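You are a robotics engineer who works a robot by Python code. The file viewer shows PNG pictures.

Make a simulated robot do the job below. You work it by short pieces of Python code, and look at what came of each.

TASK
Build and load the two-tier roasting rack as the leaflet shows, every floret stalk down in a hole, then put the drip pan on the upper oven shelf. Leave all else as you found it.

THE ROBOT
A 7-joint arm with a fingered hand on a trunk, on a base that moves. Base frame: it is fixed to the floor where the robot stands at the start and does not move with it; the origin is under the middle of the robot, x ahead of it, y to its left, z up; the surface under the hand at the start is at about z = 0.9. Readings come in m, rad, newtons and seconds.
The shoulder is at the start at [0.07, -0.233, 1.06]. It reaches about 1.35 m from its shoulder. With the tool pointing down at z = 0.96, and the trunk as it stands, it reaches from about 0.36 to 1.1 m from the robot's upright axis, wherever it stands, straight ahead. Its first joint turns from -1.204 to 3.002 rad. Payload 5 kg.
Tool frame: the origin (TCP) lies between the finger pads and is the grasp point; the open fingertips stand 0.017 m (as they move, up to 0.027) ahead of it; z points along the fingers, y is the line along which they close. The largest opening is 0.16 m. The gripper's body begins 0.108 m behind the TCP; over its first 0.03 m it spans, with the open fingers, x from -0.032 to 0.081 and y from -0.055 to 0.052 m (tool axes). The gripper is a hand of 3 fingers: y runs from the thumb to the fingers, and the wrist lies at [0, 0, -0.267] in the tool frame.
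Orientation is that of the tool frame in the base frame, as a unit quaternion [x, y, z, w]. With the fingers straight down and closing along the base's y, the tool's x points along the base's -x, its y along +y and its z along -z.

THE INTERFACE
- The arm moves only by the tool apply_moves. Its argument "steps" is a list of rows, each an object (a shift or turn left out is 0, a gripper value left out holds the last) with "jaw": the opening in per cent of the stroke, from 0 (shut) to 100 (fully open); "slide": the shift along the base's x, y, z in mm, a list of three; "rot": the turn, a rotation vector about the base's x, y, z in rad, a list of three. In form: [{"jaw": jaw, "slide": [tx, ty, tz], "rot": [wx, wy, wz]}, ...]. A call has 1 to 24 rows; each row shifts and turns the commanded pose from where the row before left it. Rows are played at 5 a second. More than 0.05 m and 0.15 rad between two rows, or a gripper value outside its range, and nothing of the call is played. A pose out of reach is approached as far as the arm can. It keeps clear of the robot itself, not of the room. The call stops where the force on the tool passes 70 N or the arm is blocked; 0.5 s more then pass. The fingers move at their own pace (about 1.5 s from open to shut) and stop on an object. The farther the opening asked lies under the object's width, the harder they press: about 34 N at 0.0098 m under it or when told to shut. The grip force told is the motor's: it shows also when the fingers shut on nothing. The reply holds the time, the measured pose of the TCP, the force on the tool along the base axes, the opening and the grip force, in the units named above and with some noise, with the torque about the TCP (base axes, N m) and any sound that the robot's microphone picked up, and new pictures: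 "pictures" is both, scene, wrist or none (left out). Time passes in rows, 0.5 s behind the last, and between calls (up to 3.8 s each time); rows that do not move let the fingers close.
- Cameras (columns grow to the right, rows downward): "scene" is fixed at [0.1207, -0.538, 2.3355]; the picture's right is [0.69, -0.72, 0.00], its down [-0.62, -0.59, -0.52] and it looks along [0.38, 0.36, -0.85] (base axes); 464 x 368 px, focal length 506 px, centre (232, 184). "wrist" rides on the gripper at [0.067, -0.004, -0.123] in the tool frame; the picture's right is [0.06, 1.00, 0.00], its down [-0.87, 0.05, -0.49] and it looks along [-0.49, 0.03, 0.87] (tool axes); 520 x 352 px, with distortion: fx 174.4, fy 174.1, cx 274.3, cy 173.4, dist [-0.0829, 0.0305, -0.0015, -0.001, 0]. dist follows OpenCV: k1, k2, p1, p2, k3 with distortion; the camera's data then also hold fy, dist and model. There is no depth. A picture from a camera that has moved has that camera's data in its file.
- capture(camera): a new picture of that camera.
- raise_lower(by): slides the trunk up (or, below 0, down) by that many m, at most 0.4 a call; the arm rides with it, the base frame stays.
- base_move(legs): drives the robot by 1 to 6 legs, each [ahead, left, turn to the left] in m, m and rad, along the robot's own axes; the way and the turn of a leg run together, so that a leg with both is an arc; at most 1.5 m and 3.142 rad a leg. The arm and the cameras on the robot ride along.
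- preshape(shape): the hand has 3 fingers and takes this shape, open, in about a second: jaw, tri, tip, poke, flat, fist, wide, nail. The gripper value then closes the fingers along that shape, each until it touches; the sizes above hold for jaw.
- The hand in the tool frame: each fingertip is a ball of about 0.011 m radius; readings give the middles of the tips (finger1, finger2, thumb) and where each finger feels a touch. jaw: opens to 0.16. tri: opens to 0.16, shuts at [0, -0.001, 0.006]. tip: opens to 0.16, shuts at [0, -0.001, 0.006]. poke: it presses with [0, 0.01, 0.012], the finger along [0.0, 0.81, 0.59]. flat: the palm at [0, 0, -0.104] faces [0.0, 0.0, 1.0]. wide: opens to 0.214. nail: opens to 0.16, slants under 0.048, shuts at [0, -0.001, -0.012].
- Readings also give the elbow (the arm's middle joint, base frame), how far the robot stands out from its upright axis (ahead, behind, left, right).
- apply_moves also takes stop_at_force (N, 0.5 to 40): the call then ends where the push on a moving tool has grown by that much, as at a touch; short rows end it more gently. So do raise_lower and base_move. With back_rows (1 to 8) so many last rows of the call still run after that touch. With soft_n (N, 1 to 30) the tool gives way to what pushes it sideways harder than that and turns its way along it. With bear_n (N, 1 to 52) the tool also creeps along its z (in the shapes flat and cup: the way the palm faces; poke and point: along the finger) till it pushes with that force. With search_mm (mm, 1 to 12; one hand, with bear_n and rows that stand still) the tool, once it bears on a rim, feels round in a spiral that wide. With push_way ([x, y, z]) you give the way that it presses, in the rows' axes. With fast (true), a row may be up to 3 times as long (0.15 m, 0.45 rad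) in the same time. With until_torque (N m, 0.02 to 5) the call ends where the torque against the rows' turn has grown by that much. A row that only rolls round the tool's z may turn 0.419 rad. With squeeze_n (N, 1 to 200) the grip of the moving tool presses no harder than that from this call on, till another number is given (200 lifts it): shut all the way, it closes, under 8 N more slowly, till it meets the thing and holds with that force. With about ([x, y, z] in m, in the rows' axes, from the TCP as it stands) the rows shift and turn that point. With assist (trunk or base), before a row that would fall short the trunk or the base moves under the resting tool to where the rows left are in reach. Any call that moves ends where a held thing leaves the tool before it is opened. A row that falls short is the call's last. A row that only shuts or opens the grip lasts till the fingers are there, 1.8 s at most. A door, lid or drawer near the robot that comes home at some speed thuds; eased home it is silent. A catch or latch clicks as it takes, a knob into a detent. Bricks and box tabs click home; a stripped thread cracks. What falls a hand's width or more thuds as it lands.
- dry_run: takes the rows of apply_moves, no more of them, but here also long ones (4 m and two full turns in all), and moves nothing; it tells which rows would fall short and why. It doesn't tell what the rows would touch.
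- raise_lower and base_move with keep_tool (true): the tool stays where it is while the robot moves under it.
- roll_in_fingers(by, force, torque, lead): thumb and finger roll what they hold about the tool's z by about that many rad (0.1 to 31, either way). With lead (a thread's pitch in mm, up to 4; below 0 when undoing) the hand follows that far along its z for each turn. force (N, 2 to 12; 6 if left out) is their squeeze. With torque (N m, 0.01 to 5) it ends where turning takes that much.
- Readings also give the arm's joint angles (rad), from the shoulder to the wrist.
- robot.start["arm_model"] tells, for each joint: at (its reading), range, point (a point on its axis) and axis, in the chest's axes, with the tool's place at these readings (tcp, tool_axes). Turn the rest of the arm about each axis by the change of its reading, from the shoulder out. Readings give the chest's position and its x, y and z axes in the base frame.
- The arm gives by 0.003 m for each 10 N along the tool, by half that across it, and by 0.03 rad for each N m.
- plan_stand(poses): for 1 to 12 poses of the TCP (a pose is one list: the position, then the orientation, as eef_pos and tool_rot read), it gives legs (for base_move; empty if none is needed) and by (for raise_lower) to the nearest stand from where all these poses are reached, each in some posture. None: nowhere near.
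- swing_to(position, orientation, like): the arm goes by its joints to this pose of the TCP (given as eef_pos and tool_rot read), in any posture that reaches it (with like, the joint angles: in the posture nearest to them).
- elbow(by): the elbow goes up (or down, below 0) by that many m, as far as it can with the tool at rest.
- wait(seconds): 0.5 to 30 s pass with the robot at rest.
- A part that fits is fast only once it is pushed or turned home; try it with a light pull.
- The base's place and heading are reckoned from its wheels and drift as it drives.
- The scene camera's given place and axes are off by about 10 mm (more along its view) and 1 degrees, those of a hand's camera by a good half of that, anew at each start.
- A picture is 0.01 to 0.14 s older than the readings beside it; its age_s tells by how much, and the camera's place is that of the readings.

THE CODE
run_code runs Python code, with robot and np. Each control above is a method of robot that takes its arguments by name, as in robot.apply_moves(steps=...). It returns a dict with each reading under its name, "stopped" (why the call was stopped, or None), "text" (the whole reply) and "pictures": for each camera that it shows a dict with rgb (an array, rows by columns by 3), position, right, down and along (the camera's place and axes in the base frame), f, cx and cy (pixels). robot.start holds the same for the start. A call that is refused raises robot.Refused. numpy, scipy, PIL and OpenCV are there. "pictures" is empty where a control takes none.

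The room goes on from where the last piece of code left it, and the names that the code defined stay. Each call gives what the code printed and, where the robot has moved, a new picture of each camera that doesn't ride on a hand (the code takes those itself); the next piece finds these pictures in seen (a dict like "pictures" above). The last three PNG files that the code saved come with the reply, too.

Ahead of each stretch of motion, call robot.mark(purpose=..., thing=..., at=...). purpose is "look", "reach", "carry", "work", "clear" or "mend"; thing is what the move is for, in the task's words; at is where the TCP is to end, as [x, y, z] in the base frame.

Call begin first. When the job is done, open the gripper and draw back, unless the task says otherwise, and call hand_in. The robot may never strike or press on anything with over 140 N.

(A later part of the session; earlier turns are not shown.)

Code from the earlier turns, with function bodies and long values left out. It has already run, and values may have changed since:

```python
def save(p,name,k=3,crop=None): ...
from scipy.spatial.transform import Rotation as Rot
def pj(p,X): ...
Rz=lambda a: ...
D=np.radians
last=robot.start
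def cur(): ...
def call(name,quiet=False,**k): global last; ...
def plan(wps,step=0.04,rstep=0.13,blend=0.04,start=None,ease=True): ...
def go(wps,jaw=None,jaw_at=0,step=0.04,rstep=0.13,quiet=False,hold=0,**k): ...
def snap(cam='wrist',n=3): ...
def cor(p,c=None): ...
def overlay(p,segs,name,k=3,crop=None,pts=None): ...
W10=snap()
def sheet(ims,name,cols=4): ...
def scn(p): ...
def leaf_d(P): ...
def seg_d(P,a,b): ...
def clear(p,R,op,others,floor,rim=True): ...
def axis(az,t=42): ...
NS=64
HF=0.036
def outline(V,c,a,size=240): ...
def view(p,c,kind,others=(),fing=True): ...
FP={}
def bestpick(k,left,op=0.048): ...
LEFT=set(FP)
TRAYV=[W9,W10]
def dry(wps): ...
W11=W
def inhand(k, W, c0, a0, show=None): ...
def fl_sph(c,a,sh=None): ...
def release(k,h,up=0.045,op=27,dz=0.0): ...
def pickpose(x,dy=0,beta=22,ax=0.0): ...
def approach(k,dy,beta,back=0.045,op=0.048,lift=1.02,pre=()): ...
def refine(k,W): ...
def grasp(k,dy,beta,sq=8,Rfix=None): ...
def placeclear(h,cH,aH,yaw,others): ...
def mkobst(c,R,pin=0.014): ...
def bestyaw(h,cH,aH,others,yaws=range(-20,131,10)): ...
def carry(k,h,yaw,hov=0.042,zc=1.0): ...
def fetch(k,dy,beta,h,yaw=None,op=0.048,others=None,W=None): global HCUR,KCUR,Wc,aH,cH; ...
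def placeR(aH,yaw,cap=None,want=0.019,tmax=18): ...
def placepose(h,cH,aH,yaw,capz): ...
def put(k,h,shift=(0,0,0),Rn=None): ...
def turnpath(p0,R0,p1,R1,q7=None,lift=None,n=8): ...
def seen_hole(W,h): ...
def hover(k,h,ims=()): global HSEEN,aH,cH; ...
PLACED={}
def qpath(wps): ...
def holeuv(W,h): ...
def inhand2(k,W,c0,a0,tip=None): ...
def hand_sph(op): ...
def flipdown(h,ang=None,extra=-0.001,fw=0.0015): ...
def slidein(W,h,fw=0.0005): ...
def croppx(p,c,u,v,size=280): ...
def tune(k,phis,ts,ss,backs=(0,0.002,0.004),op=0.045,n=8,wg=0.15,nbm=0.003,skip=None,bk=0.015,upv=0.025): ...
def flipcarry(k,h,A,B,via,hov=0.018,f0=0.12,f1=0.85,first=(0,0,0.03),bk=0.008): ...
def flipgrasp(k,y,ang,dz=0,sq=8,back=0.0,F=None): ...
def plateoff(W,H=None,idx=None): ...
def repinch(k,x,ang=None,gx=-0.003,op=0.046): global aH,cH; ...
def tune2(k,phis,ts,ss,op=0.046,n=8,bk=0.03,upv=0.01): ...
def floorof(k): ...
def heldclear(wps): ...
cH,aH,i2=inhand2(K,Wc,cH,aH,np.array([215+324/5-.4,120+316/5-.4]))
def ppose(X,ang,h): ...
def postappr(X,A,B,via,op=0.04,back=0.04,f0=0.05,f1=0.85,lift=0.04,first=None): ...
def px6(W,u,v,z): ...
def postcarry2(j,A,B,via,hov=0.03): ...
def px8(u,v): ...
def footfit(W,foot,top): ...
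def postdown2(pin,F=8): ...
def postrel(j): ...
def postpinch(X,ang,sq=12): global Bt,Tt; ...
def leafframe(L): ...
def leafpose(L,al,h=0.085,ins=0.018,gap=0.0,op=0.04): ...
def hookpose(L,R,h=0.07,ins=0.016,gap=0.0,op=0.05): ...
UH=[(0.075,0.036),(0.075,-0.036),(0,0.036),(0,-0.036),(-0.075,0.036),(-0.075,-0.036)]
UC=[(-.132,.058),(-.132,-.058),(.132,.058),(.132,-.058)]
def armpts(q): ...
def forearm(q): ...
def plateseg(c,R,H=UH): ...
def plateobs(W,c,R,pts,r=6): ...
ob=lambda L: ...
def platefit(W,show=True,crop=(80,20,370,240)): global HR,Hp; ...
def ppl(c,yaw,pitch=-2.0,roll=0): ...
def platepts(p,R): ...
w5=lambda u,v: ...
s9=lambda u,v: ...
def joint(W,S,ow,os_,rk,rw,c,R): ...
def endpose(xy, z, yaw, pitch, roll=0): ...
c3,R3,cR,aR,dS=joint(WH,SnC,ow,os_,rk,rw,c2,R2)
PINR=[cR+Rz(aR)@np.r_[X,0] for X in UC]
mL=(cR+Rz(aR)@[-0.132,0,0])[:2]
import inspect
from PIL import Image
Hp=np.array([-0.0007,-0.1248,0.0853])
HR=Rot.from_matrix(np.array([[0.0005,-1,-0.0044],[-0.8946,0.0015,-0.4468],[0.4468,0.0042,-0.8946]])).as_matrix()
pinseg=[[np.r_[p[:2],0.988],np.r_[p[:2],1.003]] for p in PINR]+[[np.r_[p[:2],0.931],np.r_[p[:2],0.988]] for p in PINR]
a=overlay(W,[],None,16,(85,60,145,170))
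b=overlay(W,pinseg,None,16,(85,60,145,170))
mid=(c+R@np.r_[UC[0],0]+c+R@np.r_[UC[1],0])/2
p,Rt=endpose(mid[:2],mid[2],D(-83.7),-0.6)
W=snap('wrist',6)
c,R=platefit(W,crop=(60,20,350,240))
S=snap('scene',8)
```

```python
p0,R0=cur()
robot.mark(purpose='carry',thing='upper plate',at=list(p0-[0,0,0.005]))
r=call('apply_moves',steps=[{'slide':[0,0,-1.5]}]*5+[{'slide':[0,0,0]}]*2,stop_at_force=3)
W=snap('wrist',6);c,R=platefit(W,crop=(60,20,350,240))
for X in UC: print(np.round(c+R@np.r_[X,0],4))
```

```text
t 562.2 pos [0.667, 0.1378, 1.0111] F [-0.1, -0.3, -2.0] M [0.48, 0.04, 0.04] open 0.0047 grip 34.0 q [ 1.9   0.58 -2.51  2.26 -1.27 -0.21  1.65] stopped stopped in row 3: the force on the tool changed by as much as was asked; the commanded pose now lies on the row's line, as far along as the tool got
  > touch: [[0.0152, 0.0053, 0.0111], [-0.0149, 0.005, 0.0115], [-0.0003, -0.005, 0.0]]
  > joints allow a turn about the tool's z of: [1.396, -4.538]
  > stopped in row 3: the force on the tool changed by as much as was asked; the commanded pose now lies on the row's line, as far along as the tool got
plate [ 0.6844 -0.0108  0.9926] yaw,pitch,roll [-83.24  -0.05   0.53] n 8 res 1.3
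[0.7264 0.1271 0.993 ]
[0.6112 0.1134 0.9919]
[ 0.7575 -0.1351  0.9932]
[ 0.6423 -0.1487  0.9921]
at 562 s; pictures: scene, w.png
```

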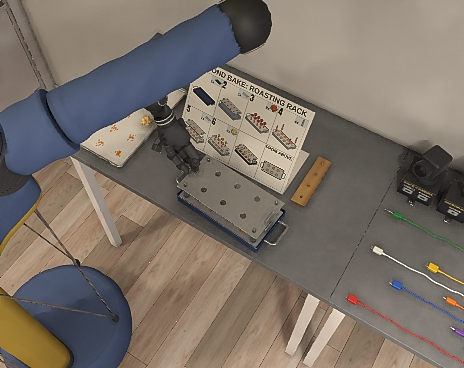

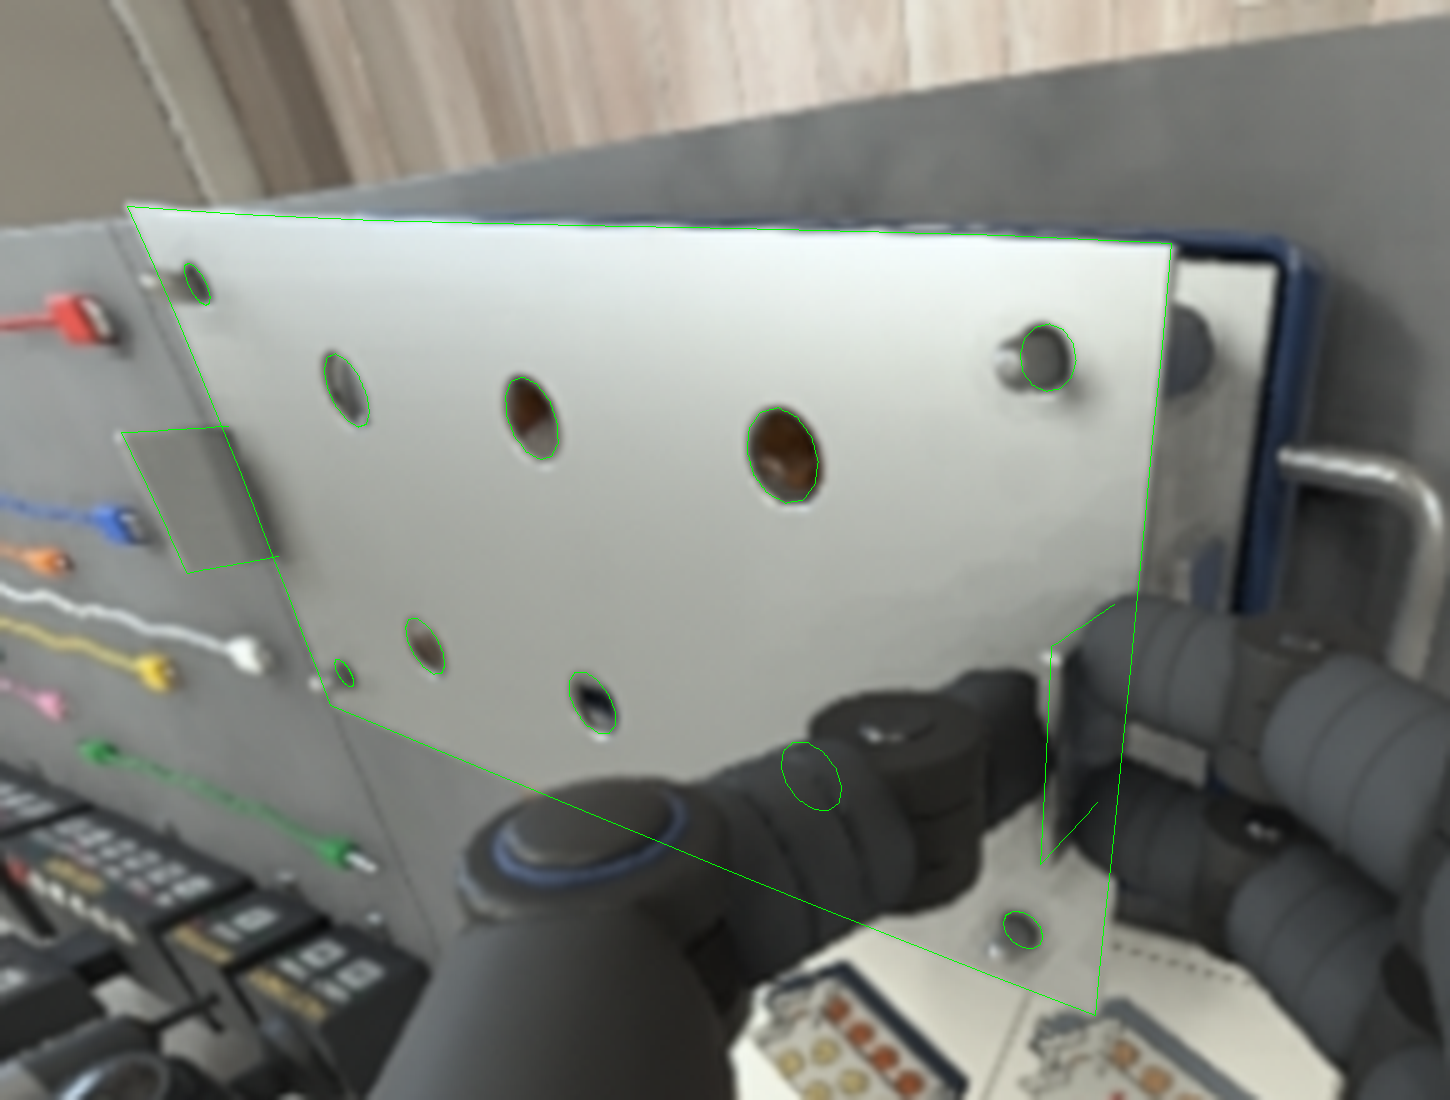

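```python
mid=(c+R@np.r_[UC[0],0]+c+R@np.r_[UC[1],0])/2
p,Rt=endpose(mid[:2],mid[2]-0.003,D(-83.3),0.9)
robot.mark(purpose='work',thing='upper plate',at=list(p))
r=go([(p,Rt)],step=0.0012,rstep=0.006,hold=3)
W=snap('wrist',6);c,R=platefit(W,crop=(60,20,350,240))
for X in UC: print(np.round(c+R@np.r_[X,0],4))
```

```text
t 563.8 pos [0.6673, 0.138, 1.0108] F [-1.1, 0.4, 4.3] M [0.44, 0.0, 0.02] open 0.0047 grip 33.4 q [ 1.9   0.6  -2.51  2.25 -1.26 -0.2   1.62] stopped None
  > mean force: [-1.89, 0.07, 4.36]
  > touch: [[0.0155, 0.0043, 0.0107], [-0.015, 0.0051, 0.0106], [-0.0002, -0.0052, -0.0002]]
  > joints allow a turn about the tool's z of: [1.396, -4.538]
plate [ 0.6849 -0.0103  0.9927] yaw,pitch,roll [-83.34  -0.11   0.58] n 8 res 1.2
[0.7272 0.1275 0.9931]
[0.612  0.1141 0.9919]
[ 0.7579 -0.1347  0.9936]
[ 0.6426 -0.1482  0.9924]
at 564 s; pictures: scene, w.png
```

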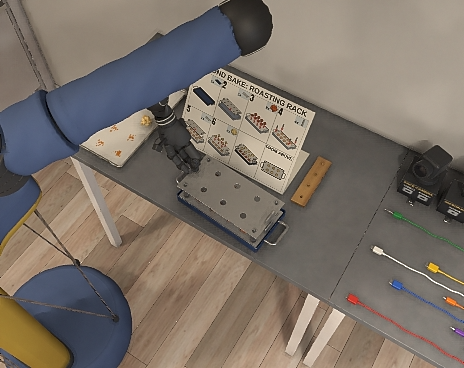

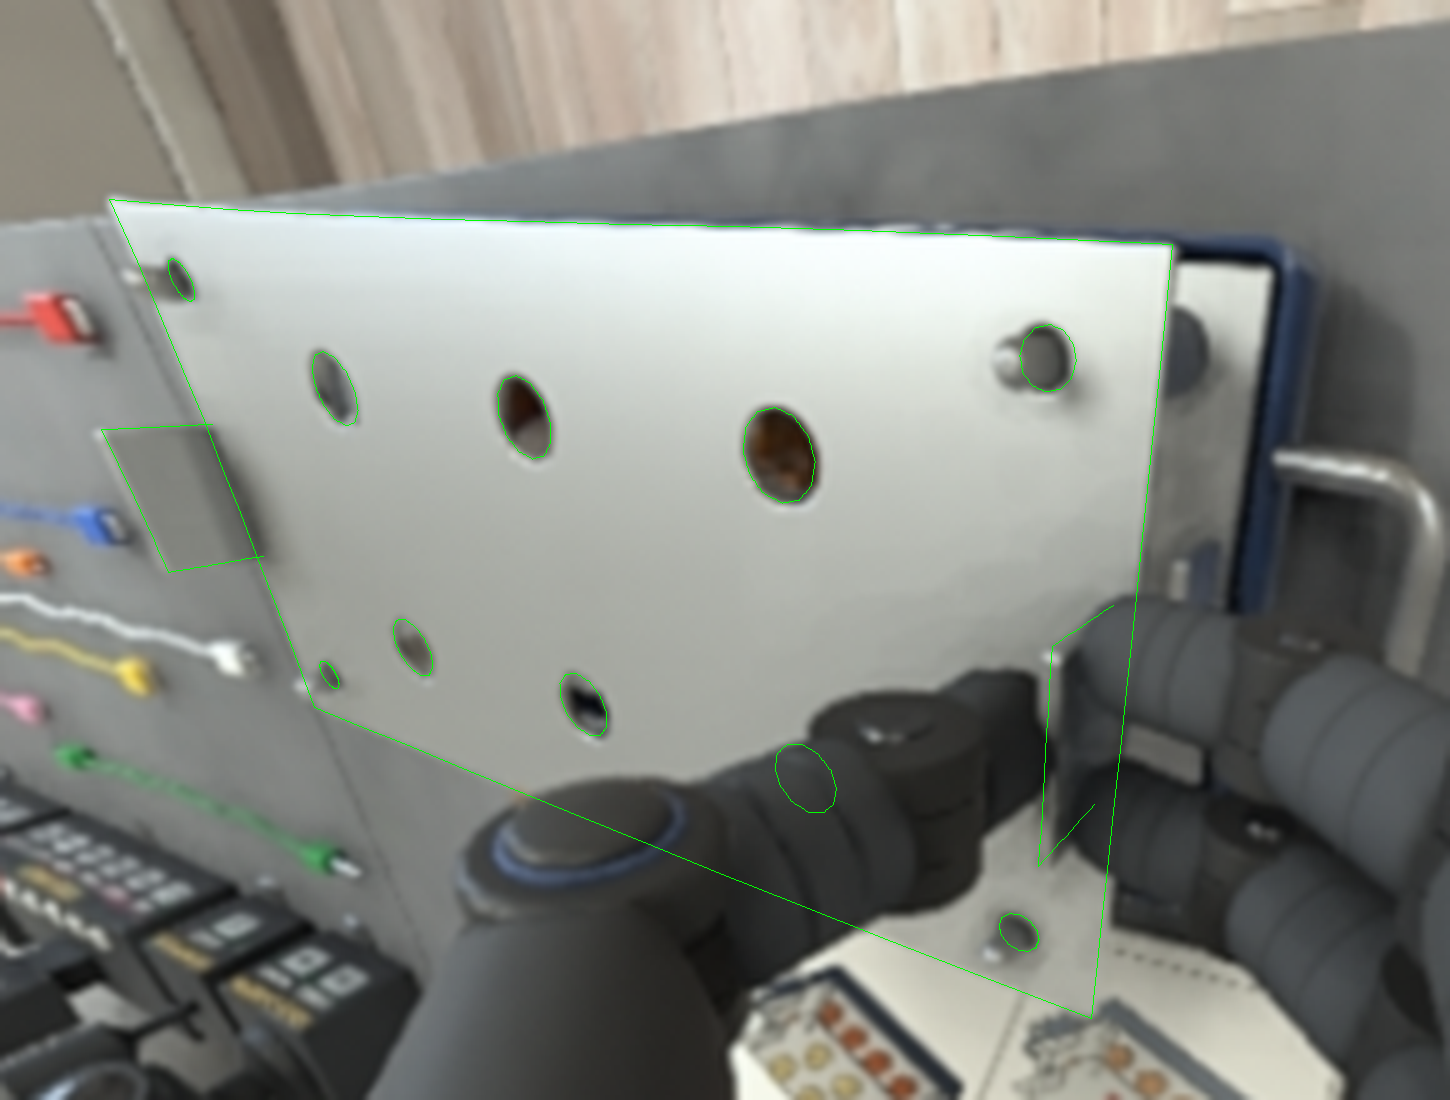

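```python
pc=cor(W)
for X,uv in [(UC[1],(995,358)),(UC[0],(985,957)),(UC[3],(122,275)),(UC[2],(297,687))]:
    u=(np.array(uv)+0.5)/5-0.5+[60,20]
    b=c+R@np.r_[X,0];hs=np.linspace(0,0.025,251);e=[np.linalg.norm(pj(pc,b+[0,0,h])[0]-u) for h in hs]
    print(X,hs[np.argmin(e)],min(e))
segs=[]
for X in UC:
    b=c+R@np.r_[X,0]
    for h,rr in((0.009,0.004),(0.012,0.002)):
        segs.append([b+[rr*np.cos(t),rr*np.sin(t),h] for t in np.linspace(0,2*np.pi,13)])
ims=[]
for X in UC:
    uv=pj(pc,c+R@np.r_[X,0.005])[0].round().astype(int)
    cr=(uv[0]-16,uv[1]-12,uv[0]+16,uv[1]+12)
    ims.append(np.vstack([overlay(W,[],None,12,cr),overlay(W,segs,None,12,cr)]))
Image.fromarray(np.hstack(ims)).save('w.png')
```

```text
(-0.132, -0.058) 0.0167 0.8019650203893525
(-0.132, 0.058) 0.011600000000000001 1.9318749258882573
(0.132, -0.058) 0.0115 0.19278999952618606
(0.132, 0.058) 0.0099 0.5525895365310857
at 564 s; pictures: w.png
```

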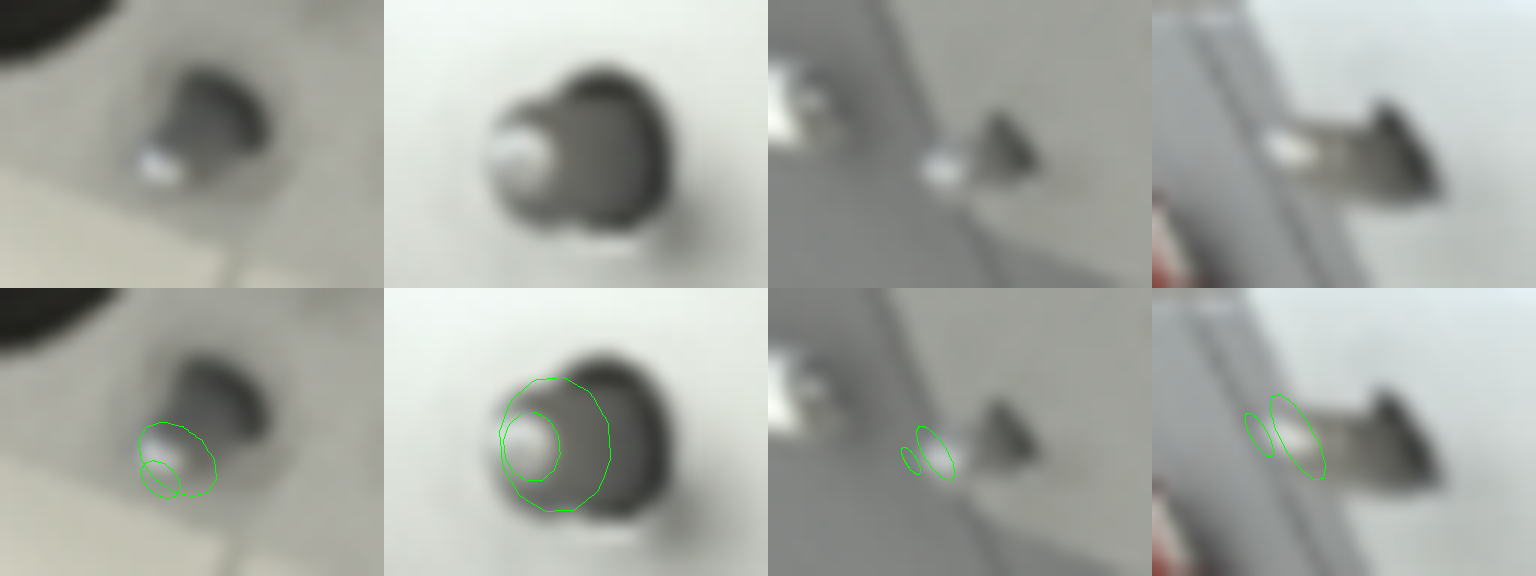

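```python
p0,R0=cur()
ax=Rz(aR)@[0,1,0]
robot.mark(purpose='carry',thing='upper plate',at=list(p0))
r=call('apply_moves',steps=[{'slide':[0,0,0.3],'rot':list(ax*D(0.4))}]*3+[{'slide':[0,0,0]}]*2)
if r['moment'][0]<0.5:
    robot.mark(purpose='clear',thing='upper plate',at=list(p0))
    r=call('apply_moves',steps=[{'jaw':12},{'jaw':12},{'jaw':12}])
W=snap('wrist',6);c,R=platefit(W,crop=(60,20,350,240))
print(last['fingertips'])
```

```text
t 564.9 pos [0.6675, 0.1377, 1.0108] F [-1.9, -1.1, 2.4] M [0.33, 0.01, 0.03] open 0.0047 grip 34.3 q [ 1.91  0.62 -2.5   2.26 -1.25 -0.21  1.61] stopped None
  > mean force: [-1.59, -0.82, 2.15]
  > touch: [[0.0151, 0.0042, 0.0088], [-0.0151, 0.0045, 0.0088], [0.0009, -0.0039, 0.0007]]
  > joints allow a turn about the tool's z of: [1.396, -4.538]
t 567.4 pos [0.6673, 0.1379, 1.0112] F [-0.7, -0.1, 0.2] M [0.01, 0.02, 0.01] open 0.0201 grip 0.0 q [ 1.91  0.62 -2.5   2.26 -1.25 -0.2   1.61] stopped None
  > mean force: [0.12, -0.05, -0.31]
  > joints allow a turn about the tool's z of: [1.396, -4.538]
plate [ 0.6854 -0.0108  0.993 ] yaw,pitch,roll [-83.49   0.08   0.29] n 8 res 1.0
[[0.0152, 0.0187, 0.006], [-0.0153, 0.0198, 0.0067], [-0.0002, -0.0214, 0.0046]]
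at 567 s; pictures: scene, w.png
```

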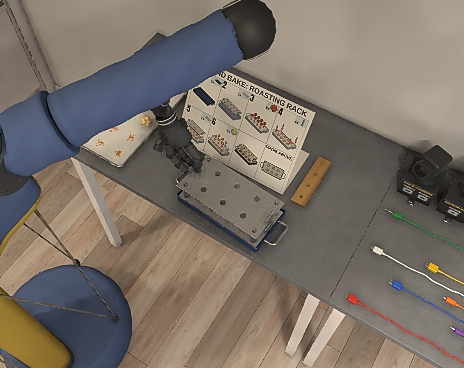

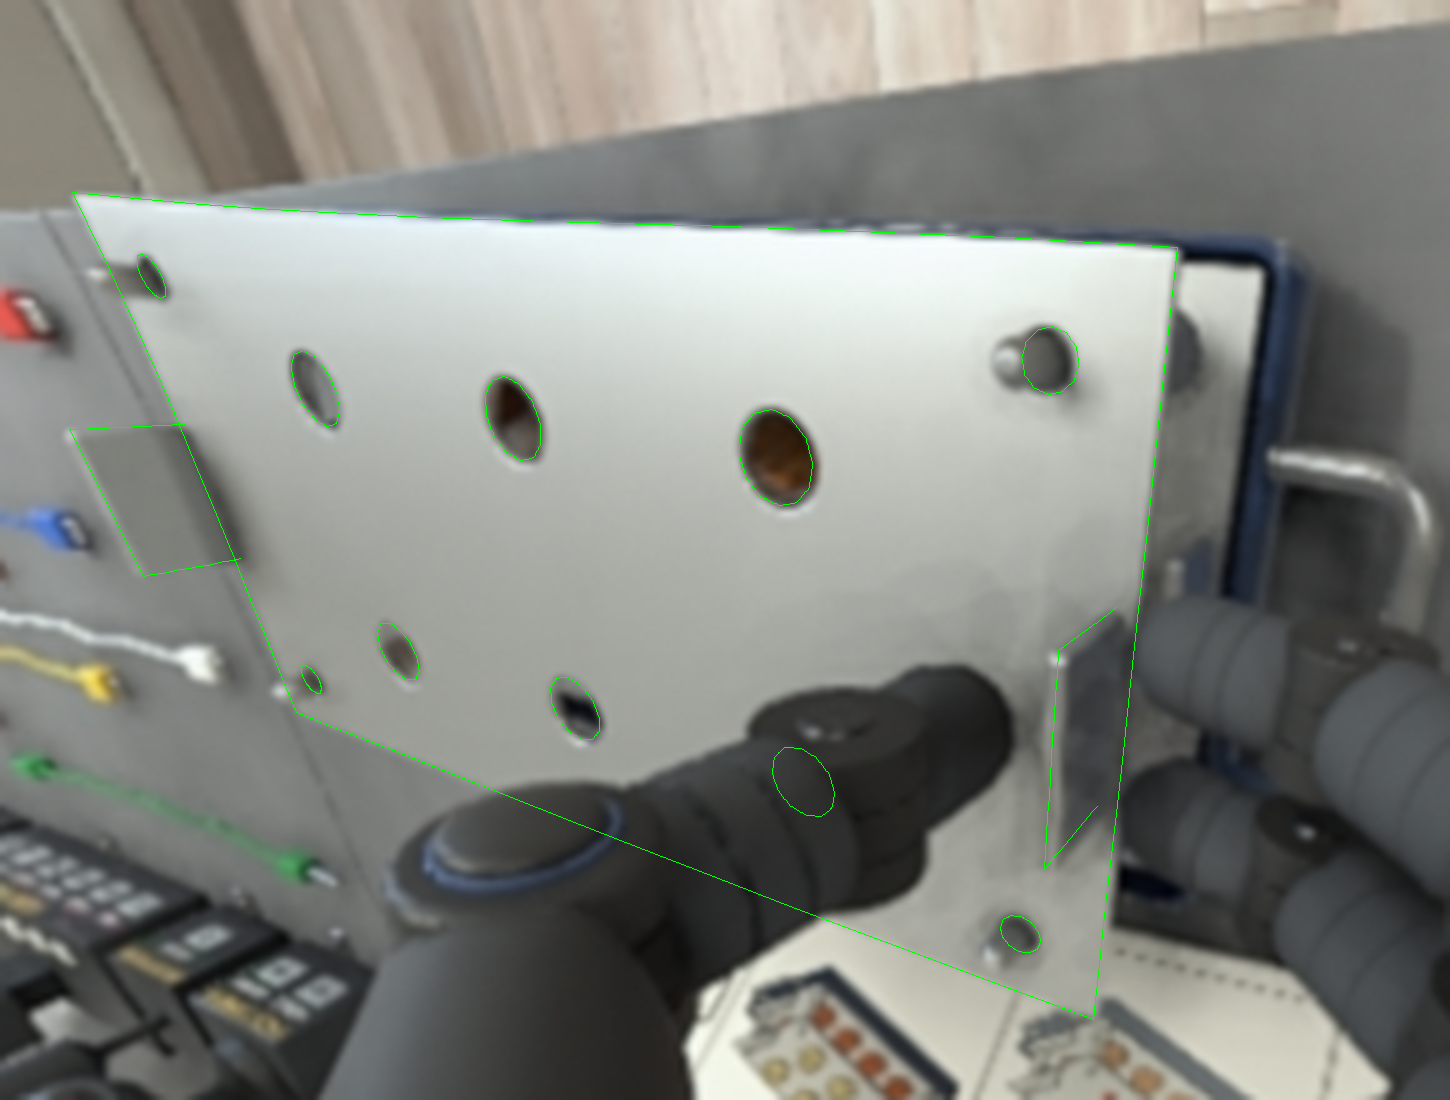

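```python
cU,RU=c.copy(),Rz(D(-83.45));WU=W
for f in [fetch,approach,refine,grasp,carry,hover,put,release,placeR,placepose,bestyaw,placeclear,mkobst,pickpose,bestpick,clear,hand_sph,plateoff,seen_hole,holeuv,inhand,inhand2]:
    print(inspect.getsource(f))
```

```text
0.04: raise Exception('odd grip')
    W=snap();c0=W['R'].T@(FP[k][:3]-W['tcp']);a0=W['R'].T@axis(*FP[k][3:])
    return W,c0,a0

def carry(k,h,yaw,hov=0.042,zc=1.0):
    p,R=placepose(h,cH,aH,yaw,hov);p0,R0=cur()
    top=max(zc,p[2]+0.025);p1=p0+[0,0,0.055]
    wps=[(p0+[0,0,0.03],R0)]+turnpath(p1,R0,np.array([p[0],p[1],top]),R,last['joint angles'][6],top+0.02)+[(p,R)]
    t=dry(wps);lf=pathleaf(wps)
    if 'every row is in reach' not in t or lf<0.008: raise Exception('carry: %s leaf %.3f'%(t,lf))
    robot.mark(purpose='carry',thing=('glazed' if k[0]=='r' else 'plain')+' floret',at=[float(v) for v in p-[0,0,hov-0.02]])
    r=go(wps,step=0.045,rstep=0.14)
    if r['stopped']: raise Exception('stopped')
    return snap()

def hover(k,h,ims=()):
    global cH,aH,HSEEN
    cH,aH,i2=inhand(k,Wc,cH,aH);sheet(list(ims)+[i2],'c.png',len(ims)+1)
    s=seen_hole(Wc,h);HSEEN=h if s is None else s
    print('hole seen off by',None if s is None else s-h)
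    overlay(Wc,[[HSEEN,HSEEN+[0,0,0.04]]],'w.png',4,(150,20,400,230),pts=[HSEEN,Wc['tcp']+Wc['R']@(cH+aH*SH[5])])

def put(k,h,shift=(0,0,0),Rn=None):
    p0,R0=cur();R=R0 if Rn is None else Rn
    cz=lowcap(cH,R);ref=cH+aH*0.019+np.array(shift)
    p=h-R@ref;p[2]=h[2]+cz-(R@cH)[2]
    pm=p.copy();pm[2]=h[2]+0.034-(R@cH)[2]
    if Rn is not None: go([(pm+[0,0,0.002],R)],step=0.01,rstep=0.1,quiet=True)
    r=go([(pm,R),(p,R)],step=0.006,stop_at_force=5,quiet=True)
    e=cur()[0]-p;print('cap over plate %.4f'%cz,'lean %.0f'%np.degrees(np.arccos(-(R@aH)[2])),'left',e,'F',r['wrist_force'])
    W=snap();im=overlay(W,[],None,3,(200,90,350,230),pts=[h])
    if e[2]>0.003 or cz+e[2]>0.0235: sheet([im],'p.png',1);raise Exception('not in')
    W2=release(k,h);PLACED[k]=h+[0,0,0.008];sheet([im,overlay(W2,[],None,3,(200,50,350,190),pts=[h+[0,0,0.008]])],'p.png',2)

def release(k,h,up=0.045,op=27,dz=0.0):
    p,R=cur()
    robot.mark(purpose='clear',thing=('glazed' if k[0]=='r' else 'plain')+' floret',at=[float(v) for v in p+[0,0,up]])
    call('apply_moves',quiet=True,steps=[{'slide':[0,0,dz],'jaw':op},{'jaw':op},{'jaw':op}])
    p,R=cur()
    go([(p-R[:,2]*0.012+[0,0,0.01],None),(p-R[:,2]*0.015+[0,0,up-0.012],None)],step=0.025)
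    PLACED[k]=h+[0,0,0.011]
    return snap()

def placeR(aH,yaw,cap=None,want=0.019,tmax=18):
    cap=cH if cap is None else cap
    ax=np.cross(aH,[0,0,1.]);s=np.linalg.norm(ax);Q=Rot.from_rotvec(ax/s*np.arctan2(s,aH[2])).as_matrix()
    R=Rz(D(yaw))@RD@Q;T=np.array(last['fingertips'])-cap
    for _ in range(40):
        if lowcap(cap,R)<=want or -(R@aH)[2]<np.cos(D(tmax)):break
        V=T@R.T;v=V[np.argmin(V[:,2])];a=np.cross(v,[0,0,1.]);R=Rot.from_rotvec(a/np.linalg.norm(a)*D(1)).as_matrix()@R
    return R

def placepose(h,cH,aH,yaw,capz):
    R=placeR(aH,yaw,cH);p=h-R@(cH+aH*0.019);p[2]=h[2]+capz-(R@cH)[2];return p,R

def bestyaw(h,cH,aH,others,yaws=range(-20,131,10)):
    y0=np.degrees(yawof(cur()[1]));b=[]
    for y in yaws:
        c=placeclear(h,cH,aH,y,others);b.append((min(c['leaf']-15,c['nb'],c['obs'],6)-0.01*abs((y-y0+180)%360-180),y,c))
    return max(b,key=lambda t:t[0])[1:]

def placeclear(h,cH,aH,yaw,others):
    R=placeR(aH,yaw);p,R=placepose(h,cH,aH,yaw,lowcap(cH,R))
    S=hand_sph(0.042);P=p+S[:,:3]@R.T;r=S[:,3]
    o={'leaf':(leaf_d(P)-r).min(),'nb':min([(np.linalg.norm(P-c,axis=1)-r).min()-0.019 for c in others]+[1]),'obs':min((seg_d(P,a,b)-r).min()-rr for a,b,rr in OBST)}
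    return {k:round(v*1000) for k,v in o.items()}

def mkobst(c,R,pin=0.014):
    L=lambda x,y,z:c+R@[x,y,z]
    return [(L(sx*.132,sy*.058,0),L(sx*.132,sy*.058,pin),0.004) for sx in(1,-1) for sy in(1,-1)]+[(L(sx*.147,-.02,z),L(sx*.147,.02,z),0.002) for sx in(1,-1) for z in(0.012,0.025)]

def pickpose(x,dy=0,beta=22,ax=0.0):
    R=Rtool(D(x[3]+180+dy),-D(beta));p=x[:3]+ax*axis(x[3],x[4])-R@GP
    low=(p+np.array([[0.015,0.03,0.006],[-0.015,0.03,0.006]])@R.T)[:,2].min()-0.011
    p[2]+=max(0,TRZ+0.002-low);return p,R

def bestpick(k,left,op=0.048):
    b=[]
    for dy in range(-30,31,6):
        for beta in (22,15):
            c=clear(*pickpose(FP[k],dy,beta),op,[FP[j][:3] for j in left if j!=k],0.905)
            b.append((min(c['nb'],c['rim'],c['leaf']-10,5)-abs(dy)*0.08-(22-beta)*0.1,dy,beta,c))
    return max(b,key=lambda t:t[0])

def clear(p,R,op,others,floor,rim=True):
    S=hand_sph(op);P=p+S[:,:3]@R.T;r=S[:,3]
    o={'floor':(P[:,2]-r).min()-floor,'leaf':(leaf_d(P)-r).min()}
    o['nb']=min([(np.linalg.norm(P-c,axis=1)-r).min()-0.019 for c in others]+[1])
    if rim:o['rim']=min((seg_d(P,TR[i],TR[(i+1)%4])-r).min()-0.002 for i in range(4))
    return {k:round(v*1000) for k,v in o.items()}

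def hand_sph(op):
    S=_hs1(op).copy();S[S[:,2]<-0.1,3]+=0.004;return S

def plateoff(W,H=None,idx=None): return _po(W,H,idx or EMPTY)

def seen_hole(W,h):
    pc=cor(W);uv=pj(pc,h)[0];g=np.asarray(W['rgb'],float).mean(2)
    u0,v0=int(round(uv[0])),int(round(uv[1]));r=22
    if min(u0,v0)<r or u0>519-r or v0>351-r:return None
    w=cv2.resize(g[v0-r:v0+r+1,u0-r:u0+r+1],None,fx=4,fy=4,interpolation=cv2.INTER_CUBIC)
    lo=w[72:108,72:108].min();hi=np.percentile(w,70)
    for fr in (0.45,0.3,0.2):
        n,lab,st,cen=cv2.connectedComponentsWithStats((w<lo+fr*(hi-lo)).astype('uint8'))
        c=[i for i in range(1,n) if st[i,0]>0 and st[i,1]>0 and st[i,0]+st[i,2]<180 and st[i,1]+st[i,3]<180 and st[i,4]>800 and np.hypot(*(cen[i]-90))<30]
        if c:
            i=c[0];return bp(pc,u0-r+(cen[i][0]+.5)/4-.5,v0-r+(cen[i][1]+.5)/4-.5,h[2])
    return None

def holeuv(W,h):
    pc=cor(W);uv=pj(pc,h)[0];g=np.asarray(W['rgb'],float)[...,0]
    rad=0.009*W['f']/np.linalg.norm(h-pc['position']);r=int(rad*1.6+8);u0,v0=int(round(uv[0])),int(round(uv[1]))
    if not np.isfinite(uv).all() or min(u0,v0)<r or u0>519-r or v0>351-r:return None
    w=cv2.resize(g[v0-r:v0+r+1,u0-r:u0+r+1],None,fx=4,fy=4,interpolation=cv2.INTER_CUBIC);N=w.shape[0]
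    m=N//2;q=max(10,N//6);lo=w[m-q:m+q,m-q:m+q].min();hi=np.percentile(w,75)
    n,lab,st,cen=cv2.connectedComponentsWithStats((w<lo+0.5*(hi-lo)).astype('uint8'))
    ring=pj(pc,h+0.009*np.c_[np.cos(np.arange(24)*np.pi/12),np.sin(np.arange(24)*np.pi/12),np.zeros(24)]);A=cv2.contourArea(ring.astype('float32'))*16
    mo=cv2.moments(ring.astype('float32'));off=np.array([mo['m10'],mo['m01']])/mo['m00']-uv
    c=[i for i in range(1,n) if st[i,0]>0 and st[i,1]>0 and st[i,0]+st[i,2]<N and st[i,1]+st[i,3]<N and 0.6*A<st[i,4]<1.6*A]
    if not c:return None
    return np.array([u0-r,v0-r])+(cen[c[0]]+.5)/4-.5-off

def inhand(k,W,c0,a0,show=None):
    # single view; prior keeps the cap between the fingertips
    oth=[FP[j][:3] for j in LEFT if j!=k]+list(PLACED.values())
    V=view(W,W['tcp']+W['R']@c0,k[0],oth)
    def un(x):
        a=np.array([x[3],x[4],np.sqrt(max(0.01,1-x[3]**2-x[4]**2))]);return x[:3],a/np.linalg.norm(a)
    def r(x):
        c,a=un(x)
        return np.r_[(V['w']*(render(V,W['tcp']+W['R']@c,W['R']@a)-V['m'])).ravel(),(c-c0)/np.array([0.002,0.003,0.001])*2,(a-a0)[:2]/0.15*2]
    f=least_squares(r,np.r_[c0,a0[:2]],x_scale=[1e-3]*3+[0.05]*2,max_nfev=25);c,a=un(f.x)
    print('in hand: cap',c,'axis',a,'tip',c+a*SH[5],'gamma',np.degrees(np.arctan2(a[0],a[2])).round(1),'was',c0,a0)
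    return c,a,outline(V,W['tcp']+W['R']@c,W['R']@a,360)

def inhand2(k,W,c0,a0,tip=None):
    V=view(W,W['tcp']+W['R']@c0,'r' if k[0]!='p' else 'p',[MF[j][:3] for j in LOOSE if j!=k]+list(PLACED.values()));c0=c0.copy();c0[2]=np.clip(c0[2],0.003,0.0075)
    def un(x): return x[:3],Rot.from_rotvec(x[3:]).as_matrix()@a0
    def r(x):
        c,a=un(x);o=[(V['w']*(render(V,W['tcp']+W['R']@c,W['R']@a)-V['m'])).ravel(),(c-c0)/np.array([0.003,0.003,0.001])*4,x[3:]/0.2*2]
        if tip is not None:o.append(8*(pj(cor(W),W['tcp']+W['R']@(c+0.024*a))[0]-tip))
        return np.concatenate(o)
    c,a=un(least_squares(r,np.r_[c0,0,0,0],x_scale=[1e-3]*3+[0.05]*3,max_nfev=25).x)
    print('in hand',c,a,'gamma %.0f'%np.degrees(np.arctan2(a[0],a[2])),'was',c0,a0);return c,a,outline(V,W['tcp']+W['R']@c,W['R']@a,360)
at 567 s; pictures: none, as the robot has not moved
```

```python
LOWER=dict(PLACED);PLACED.clear()
HU=[cU+RU@[x,y,0] for x,y in UH];OBST=mkobst(cU,RU)
def upclear(wps,op=0.045,held=False,a=0.0,b=1.0,step=0.015):
    pl=plan(wps,step,0.08,ease=False);pl=pl[int(a*len(pl)):max(1,int(b*len(pl)))];S=hand_sph(op)
    if held:S=np.r_[S,[np.r_[cH,0.019],np.r_[cH+aH*0.022,0.005]]]
    P=np.array([x[0]+S[:,:3]@x[1].T for x in pl]);r=S[:,3];n=len(pl);F=P.reshape(-1,3)
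    l=(P-cU)@RU;d=np.sqrt(np.maximum(np.abs(l[...,0])-0.156,0)**2+np.maximum(np.abs(l[...,1])-0.081,0)**2+np.maximum(l[...,2],0)**2)-r
    o={'plate':d.min(1),'obs':np.min([(seg_d(F,a_,b_).reshape(n,-1)-r).min(1)-rr for a_,b_,rr in OBST],0),'leaf':(leaf_d(F).reshape(n,-1)-r).min(1)}
    o['nb']=np.min([np.ones(n)]+[(np.linalg.norm(P-c,axis=2)-r).min(1)-0.0195 for c in list(PLACED.values())],0)
    return {k:(round(v.min()*1000),int(v.argmin()*100/n)) for k,v in o.items()}
def carry(k,h,yaw,hov=0.042,zc=1.065):
    p,R=placepose(h,cH,aH,yaw,hov);p0,R0=cur()
    top=max(zc,p[2]+0.025);p1=p0+[-0.005,0,0.07]
    for bow in (0,0.02,0.04,0.06):
        tp=turnpath(p1,R0,np.array([p[0],p[1],top]),R,last['joint angles'][6],top+0.035)
        tp=[(x+[-bow*np.sin(np.pi*(i+1)/len(tp)),0,0],Rx) for i,(x,Rx) in enumerate(tp)]
        wps=[(p0+[0,0,0.03],R0)]+tp+[(p,R)];u=upclear(wps,0.032,True)
        if u['leaf'][0]>=25:break
    t=dry(wps);print('carry',bow,u)
    if 'every row is in reach' not in t or min(v[0] for v in u.values())<8 or u['leaf'][0]<15: raise Exception('carry: %s'%t)
    robot.mark(purpose='carry',thing='plain floret',at=[float(v) for v in p-[0,0,hov-0.02]])
    r=go(wps,step=0.045,rstep=0.14)
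    if r['stopped']: raise Exception('stopped')
    return snap()
def approach(k,dy,beta,back=0.045,op=0.048,lift=1.085,pre=()):
    p,R=pickpose(FP[k],dy,beta);pp=p-R[:,2]*back
    p0,R0=cur()
    if pre: p0,R0=pre[-1]
    for bow in (0,0.02,0.04,0.06):
        tp=turnpath(p0,R0,pp-R[:,2]*0.02+[0,0,0.005],R,last['joint angles'][6],lift)
        tp=[(x+[-bow*np.sin(np.pi*(i+1)/len(tp)),0,0],Rx) for i,(x,Rx) in enumerate(tp)]
        wps=list(pre)+tp+[(pp,R)];u=upclear(wps,op,a=0.06 if pre else 0)
        if u['leaf'][0]>=25:break
    t=dry(wps);print('approach',bow,u)
    if 'every row is in reach' not in t or min(v[0] for v in u.values())<6 or u['leaf'][0]<15: raise Exception('approach: %s'%t)
    if NOGO: return wps
    robot.mark(purpose='reach',thing='plain floret',at=[float(v) for v in p])
    r=go(wps,jaw=op/0.16*100,jaw_at=len(pre),step=0.045,rstep=0.14)
    if r['stopped']: raise Exception('stopped')
    W=snap();TRAYV.append(W);return W
L=set(LEFT)
for k in ['p3','p6','p1','p2','p5','p4']:
    print(k,bestpick(k,L));L.discard(k)
p0,R0=cur();NOGO=True
pre=[(p0+[0,0.002,0.02],R0),(p0+[0,0.008,0.045],R0)]
b=bestpick('p3',LEFT);w=approach('p3',b[1],b[2],pre=pre);Q,e=qpath(w);print(np.round(Q[::3],2),e)
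NOGO=False
print(np.round(HU,4))
```

```text
p3 (4.52, 6, 22, {'floor': 4, 'leaf': 137, 'nb': 6, 'rim': 65})
p6 (5.0, 0, 22, {'floor': 4, 'leaf': 164, 'nb': 13, 'rim': 14})
p1 (-2.44, 18, 22, {'floor': 4, 'leaf': 30, 'nb': 0, 'rim': -1})
p2 (-4.1, 30, 15, {'floor': 6, 'leaf': 47, 'nb': 118, 'rim': -1})
p5 (4.04, 12, 22, {'floor': 4, 'leaf': 200, 'nb': 24, 'rim': 5})
p4 (3.56, -18, 22, {'floor': 5, 'leaf': 205, 'nb': 1000, 'rim': 6})
approach 0 {'plate': (27, 0), 'obs': (23, 0), 'leaf': (75, 47), 'nb': (1000, 0)}
[[ 1.83  0.7  -2.37  2.25 -1.37 -0.23  1.58]
 [ 1.91  0.65 -2.33  2.32 -1.36 -0.2   1.34]
 [ 1.88  0.59 -2.26  2.31 -1.32 -0.26  0.81]
 [ 1.85  0.51 -2.2   2.26 -1.28 -0.28  0.24]
 [ 1.8   0.41 -2.16  2.18 -1.25 -0.32 -0.32]
 [ 1.74  0.33 -2.12  2.11 -1.22 -0.41 -0.9 ]
 [ 1.59  0.33 -2.05  2.   -1.18 -0.56 -1.45]] 1.2518502401567515e-05
[[ 0.7298 -0.0812  0.993 ]
 [ 0.6582 -0.0894  0.993 ]
 [ 0.7212 -0.0067  0.993 ]
 [ 0.6497 -0.0149  0.993 ]
 [ 0.7126  0.0678  0.993 ]
 [ 0.6411  0.0596  0.993 ]]
at 567 s; pictures: scene
```

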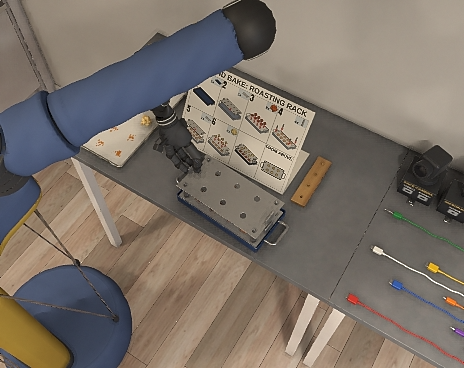

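```python
W=approach('p3',6,22,pre=pre)
save(W,'w.png') if False else None
Image.fromarray(np.clip(W['rgb'],0,255).astype('uint8')).resize((1040,704),Image.LANCZOS).save('w.png')
i0=refine('p3',W);sheet([i0],'c.png',1)
```

```text
approach 0 {'plate': (27, 0), 'obs': (23, 0), 'leaf': (75, 47), 'nb': (1000, 0)}
t 573.5 pos [0.7508, 0.5305, 0.9695] F [0.9, -0.5, 0.2] M [-0.01, -0.01, -0.01] open 0.0495 grip 0.1 q [ 1.71  0.24 -2.23  2.01 -1.01 -0.51 -1.4 ] stopped None
  > joints allow a turn about the tool's z of: [4.538, -1.745]
p3 [ 0.7693  0.5335  0.9248  3.3633 46.9319] -> [  0.7701   0.5377   0.9262 -10.6383  43.1443] 125.2
at 573 s; pictures: scene, w.png, c.png
```

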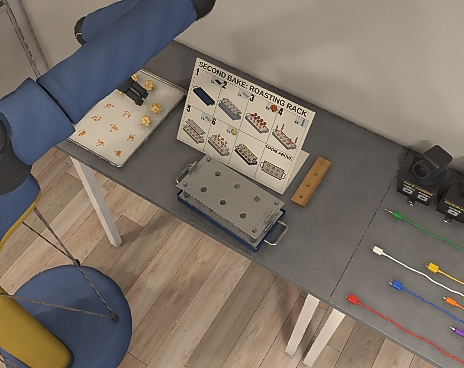

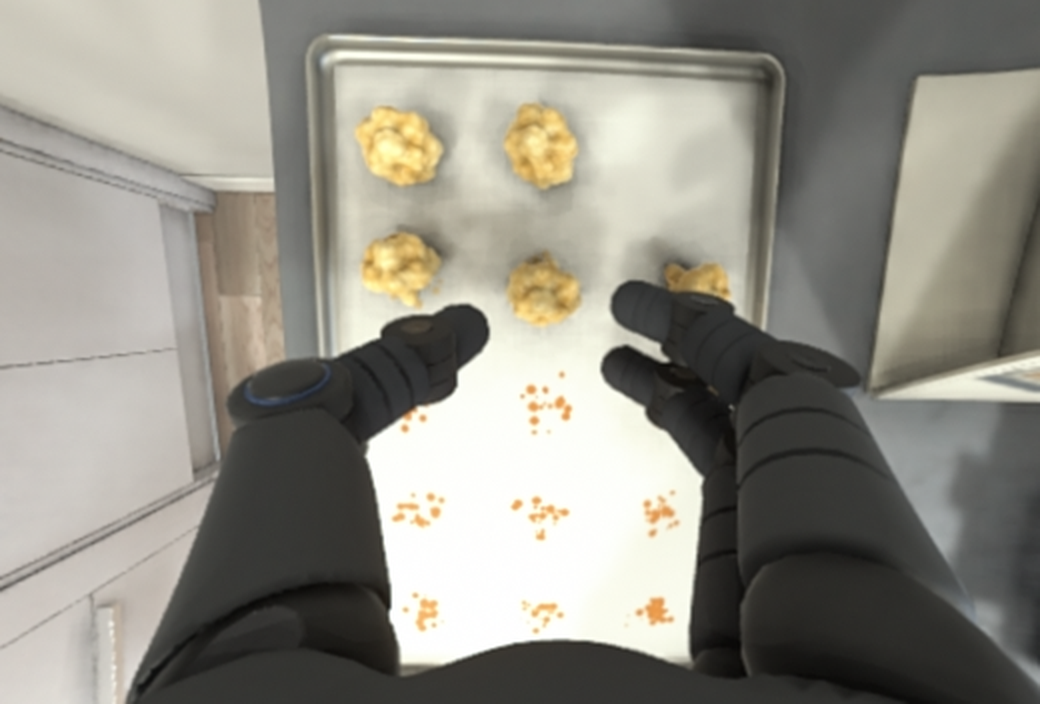

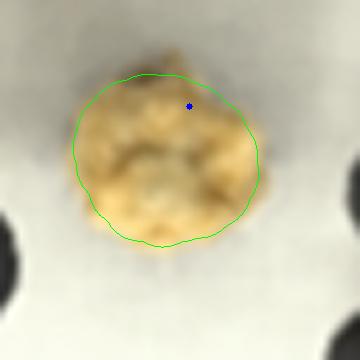

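```python
print(HF,NS)
W=snap('wrist',12)
ims=[]
for k in ['p3','p4','p5','p6']:
    for P_ in (W,W10,W11):
        V=view(P_,FP[k][:3],'p',[]);ims.append(outline(V,FP[k][:3],axis(*FP[k][3:]),360))
sheet(ims,'c.png',3)
overlay(W,[],'w.png',8,(160,35,390,180))
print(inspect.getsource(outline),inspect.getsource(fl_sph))
```

```text
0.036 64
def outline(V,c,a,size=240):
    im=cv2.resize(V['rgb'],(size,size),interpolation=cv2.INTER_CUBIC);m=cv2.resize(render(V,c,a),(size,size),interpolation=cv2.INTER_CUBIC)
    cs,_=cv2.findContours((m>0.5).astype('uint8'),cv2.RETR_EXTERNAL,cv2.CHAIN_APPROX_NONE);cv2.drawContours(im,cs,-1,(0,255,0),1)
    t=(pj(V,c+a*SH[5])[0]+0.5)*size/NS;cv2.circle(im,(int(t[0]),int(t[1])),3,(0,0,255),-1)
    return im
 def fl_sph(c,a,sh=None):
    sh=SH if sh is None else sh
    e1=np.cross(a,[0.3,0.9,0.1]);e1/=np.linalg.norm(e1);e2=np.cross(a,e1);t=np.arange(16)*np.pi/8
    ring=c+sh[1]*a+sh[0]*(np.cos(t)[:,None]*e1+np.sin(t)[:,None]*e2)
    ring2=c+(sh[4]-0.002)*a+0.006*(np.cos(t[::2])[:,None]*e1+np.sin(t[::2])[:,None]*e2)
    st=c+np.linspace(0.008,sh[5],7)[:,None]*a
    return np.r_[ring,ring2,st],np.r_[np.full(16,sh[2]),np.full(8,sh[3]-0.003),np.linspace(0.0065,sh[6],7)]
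at 573 s; pictures: c.png, w.png
```

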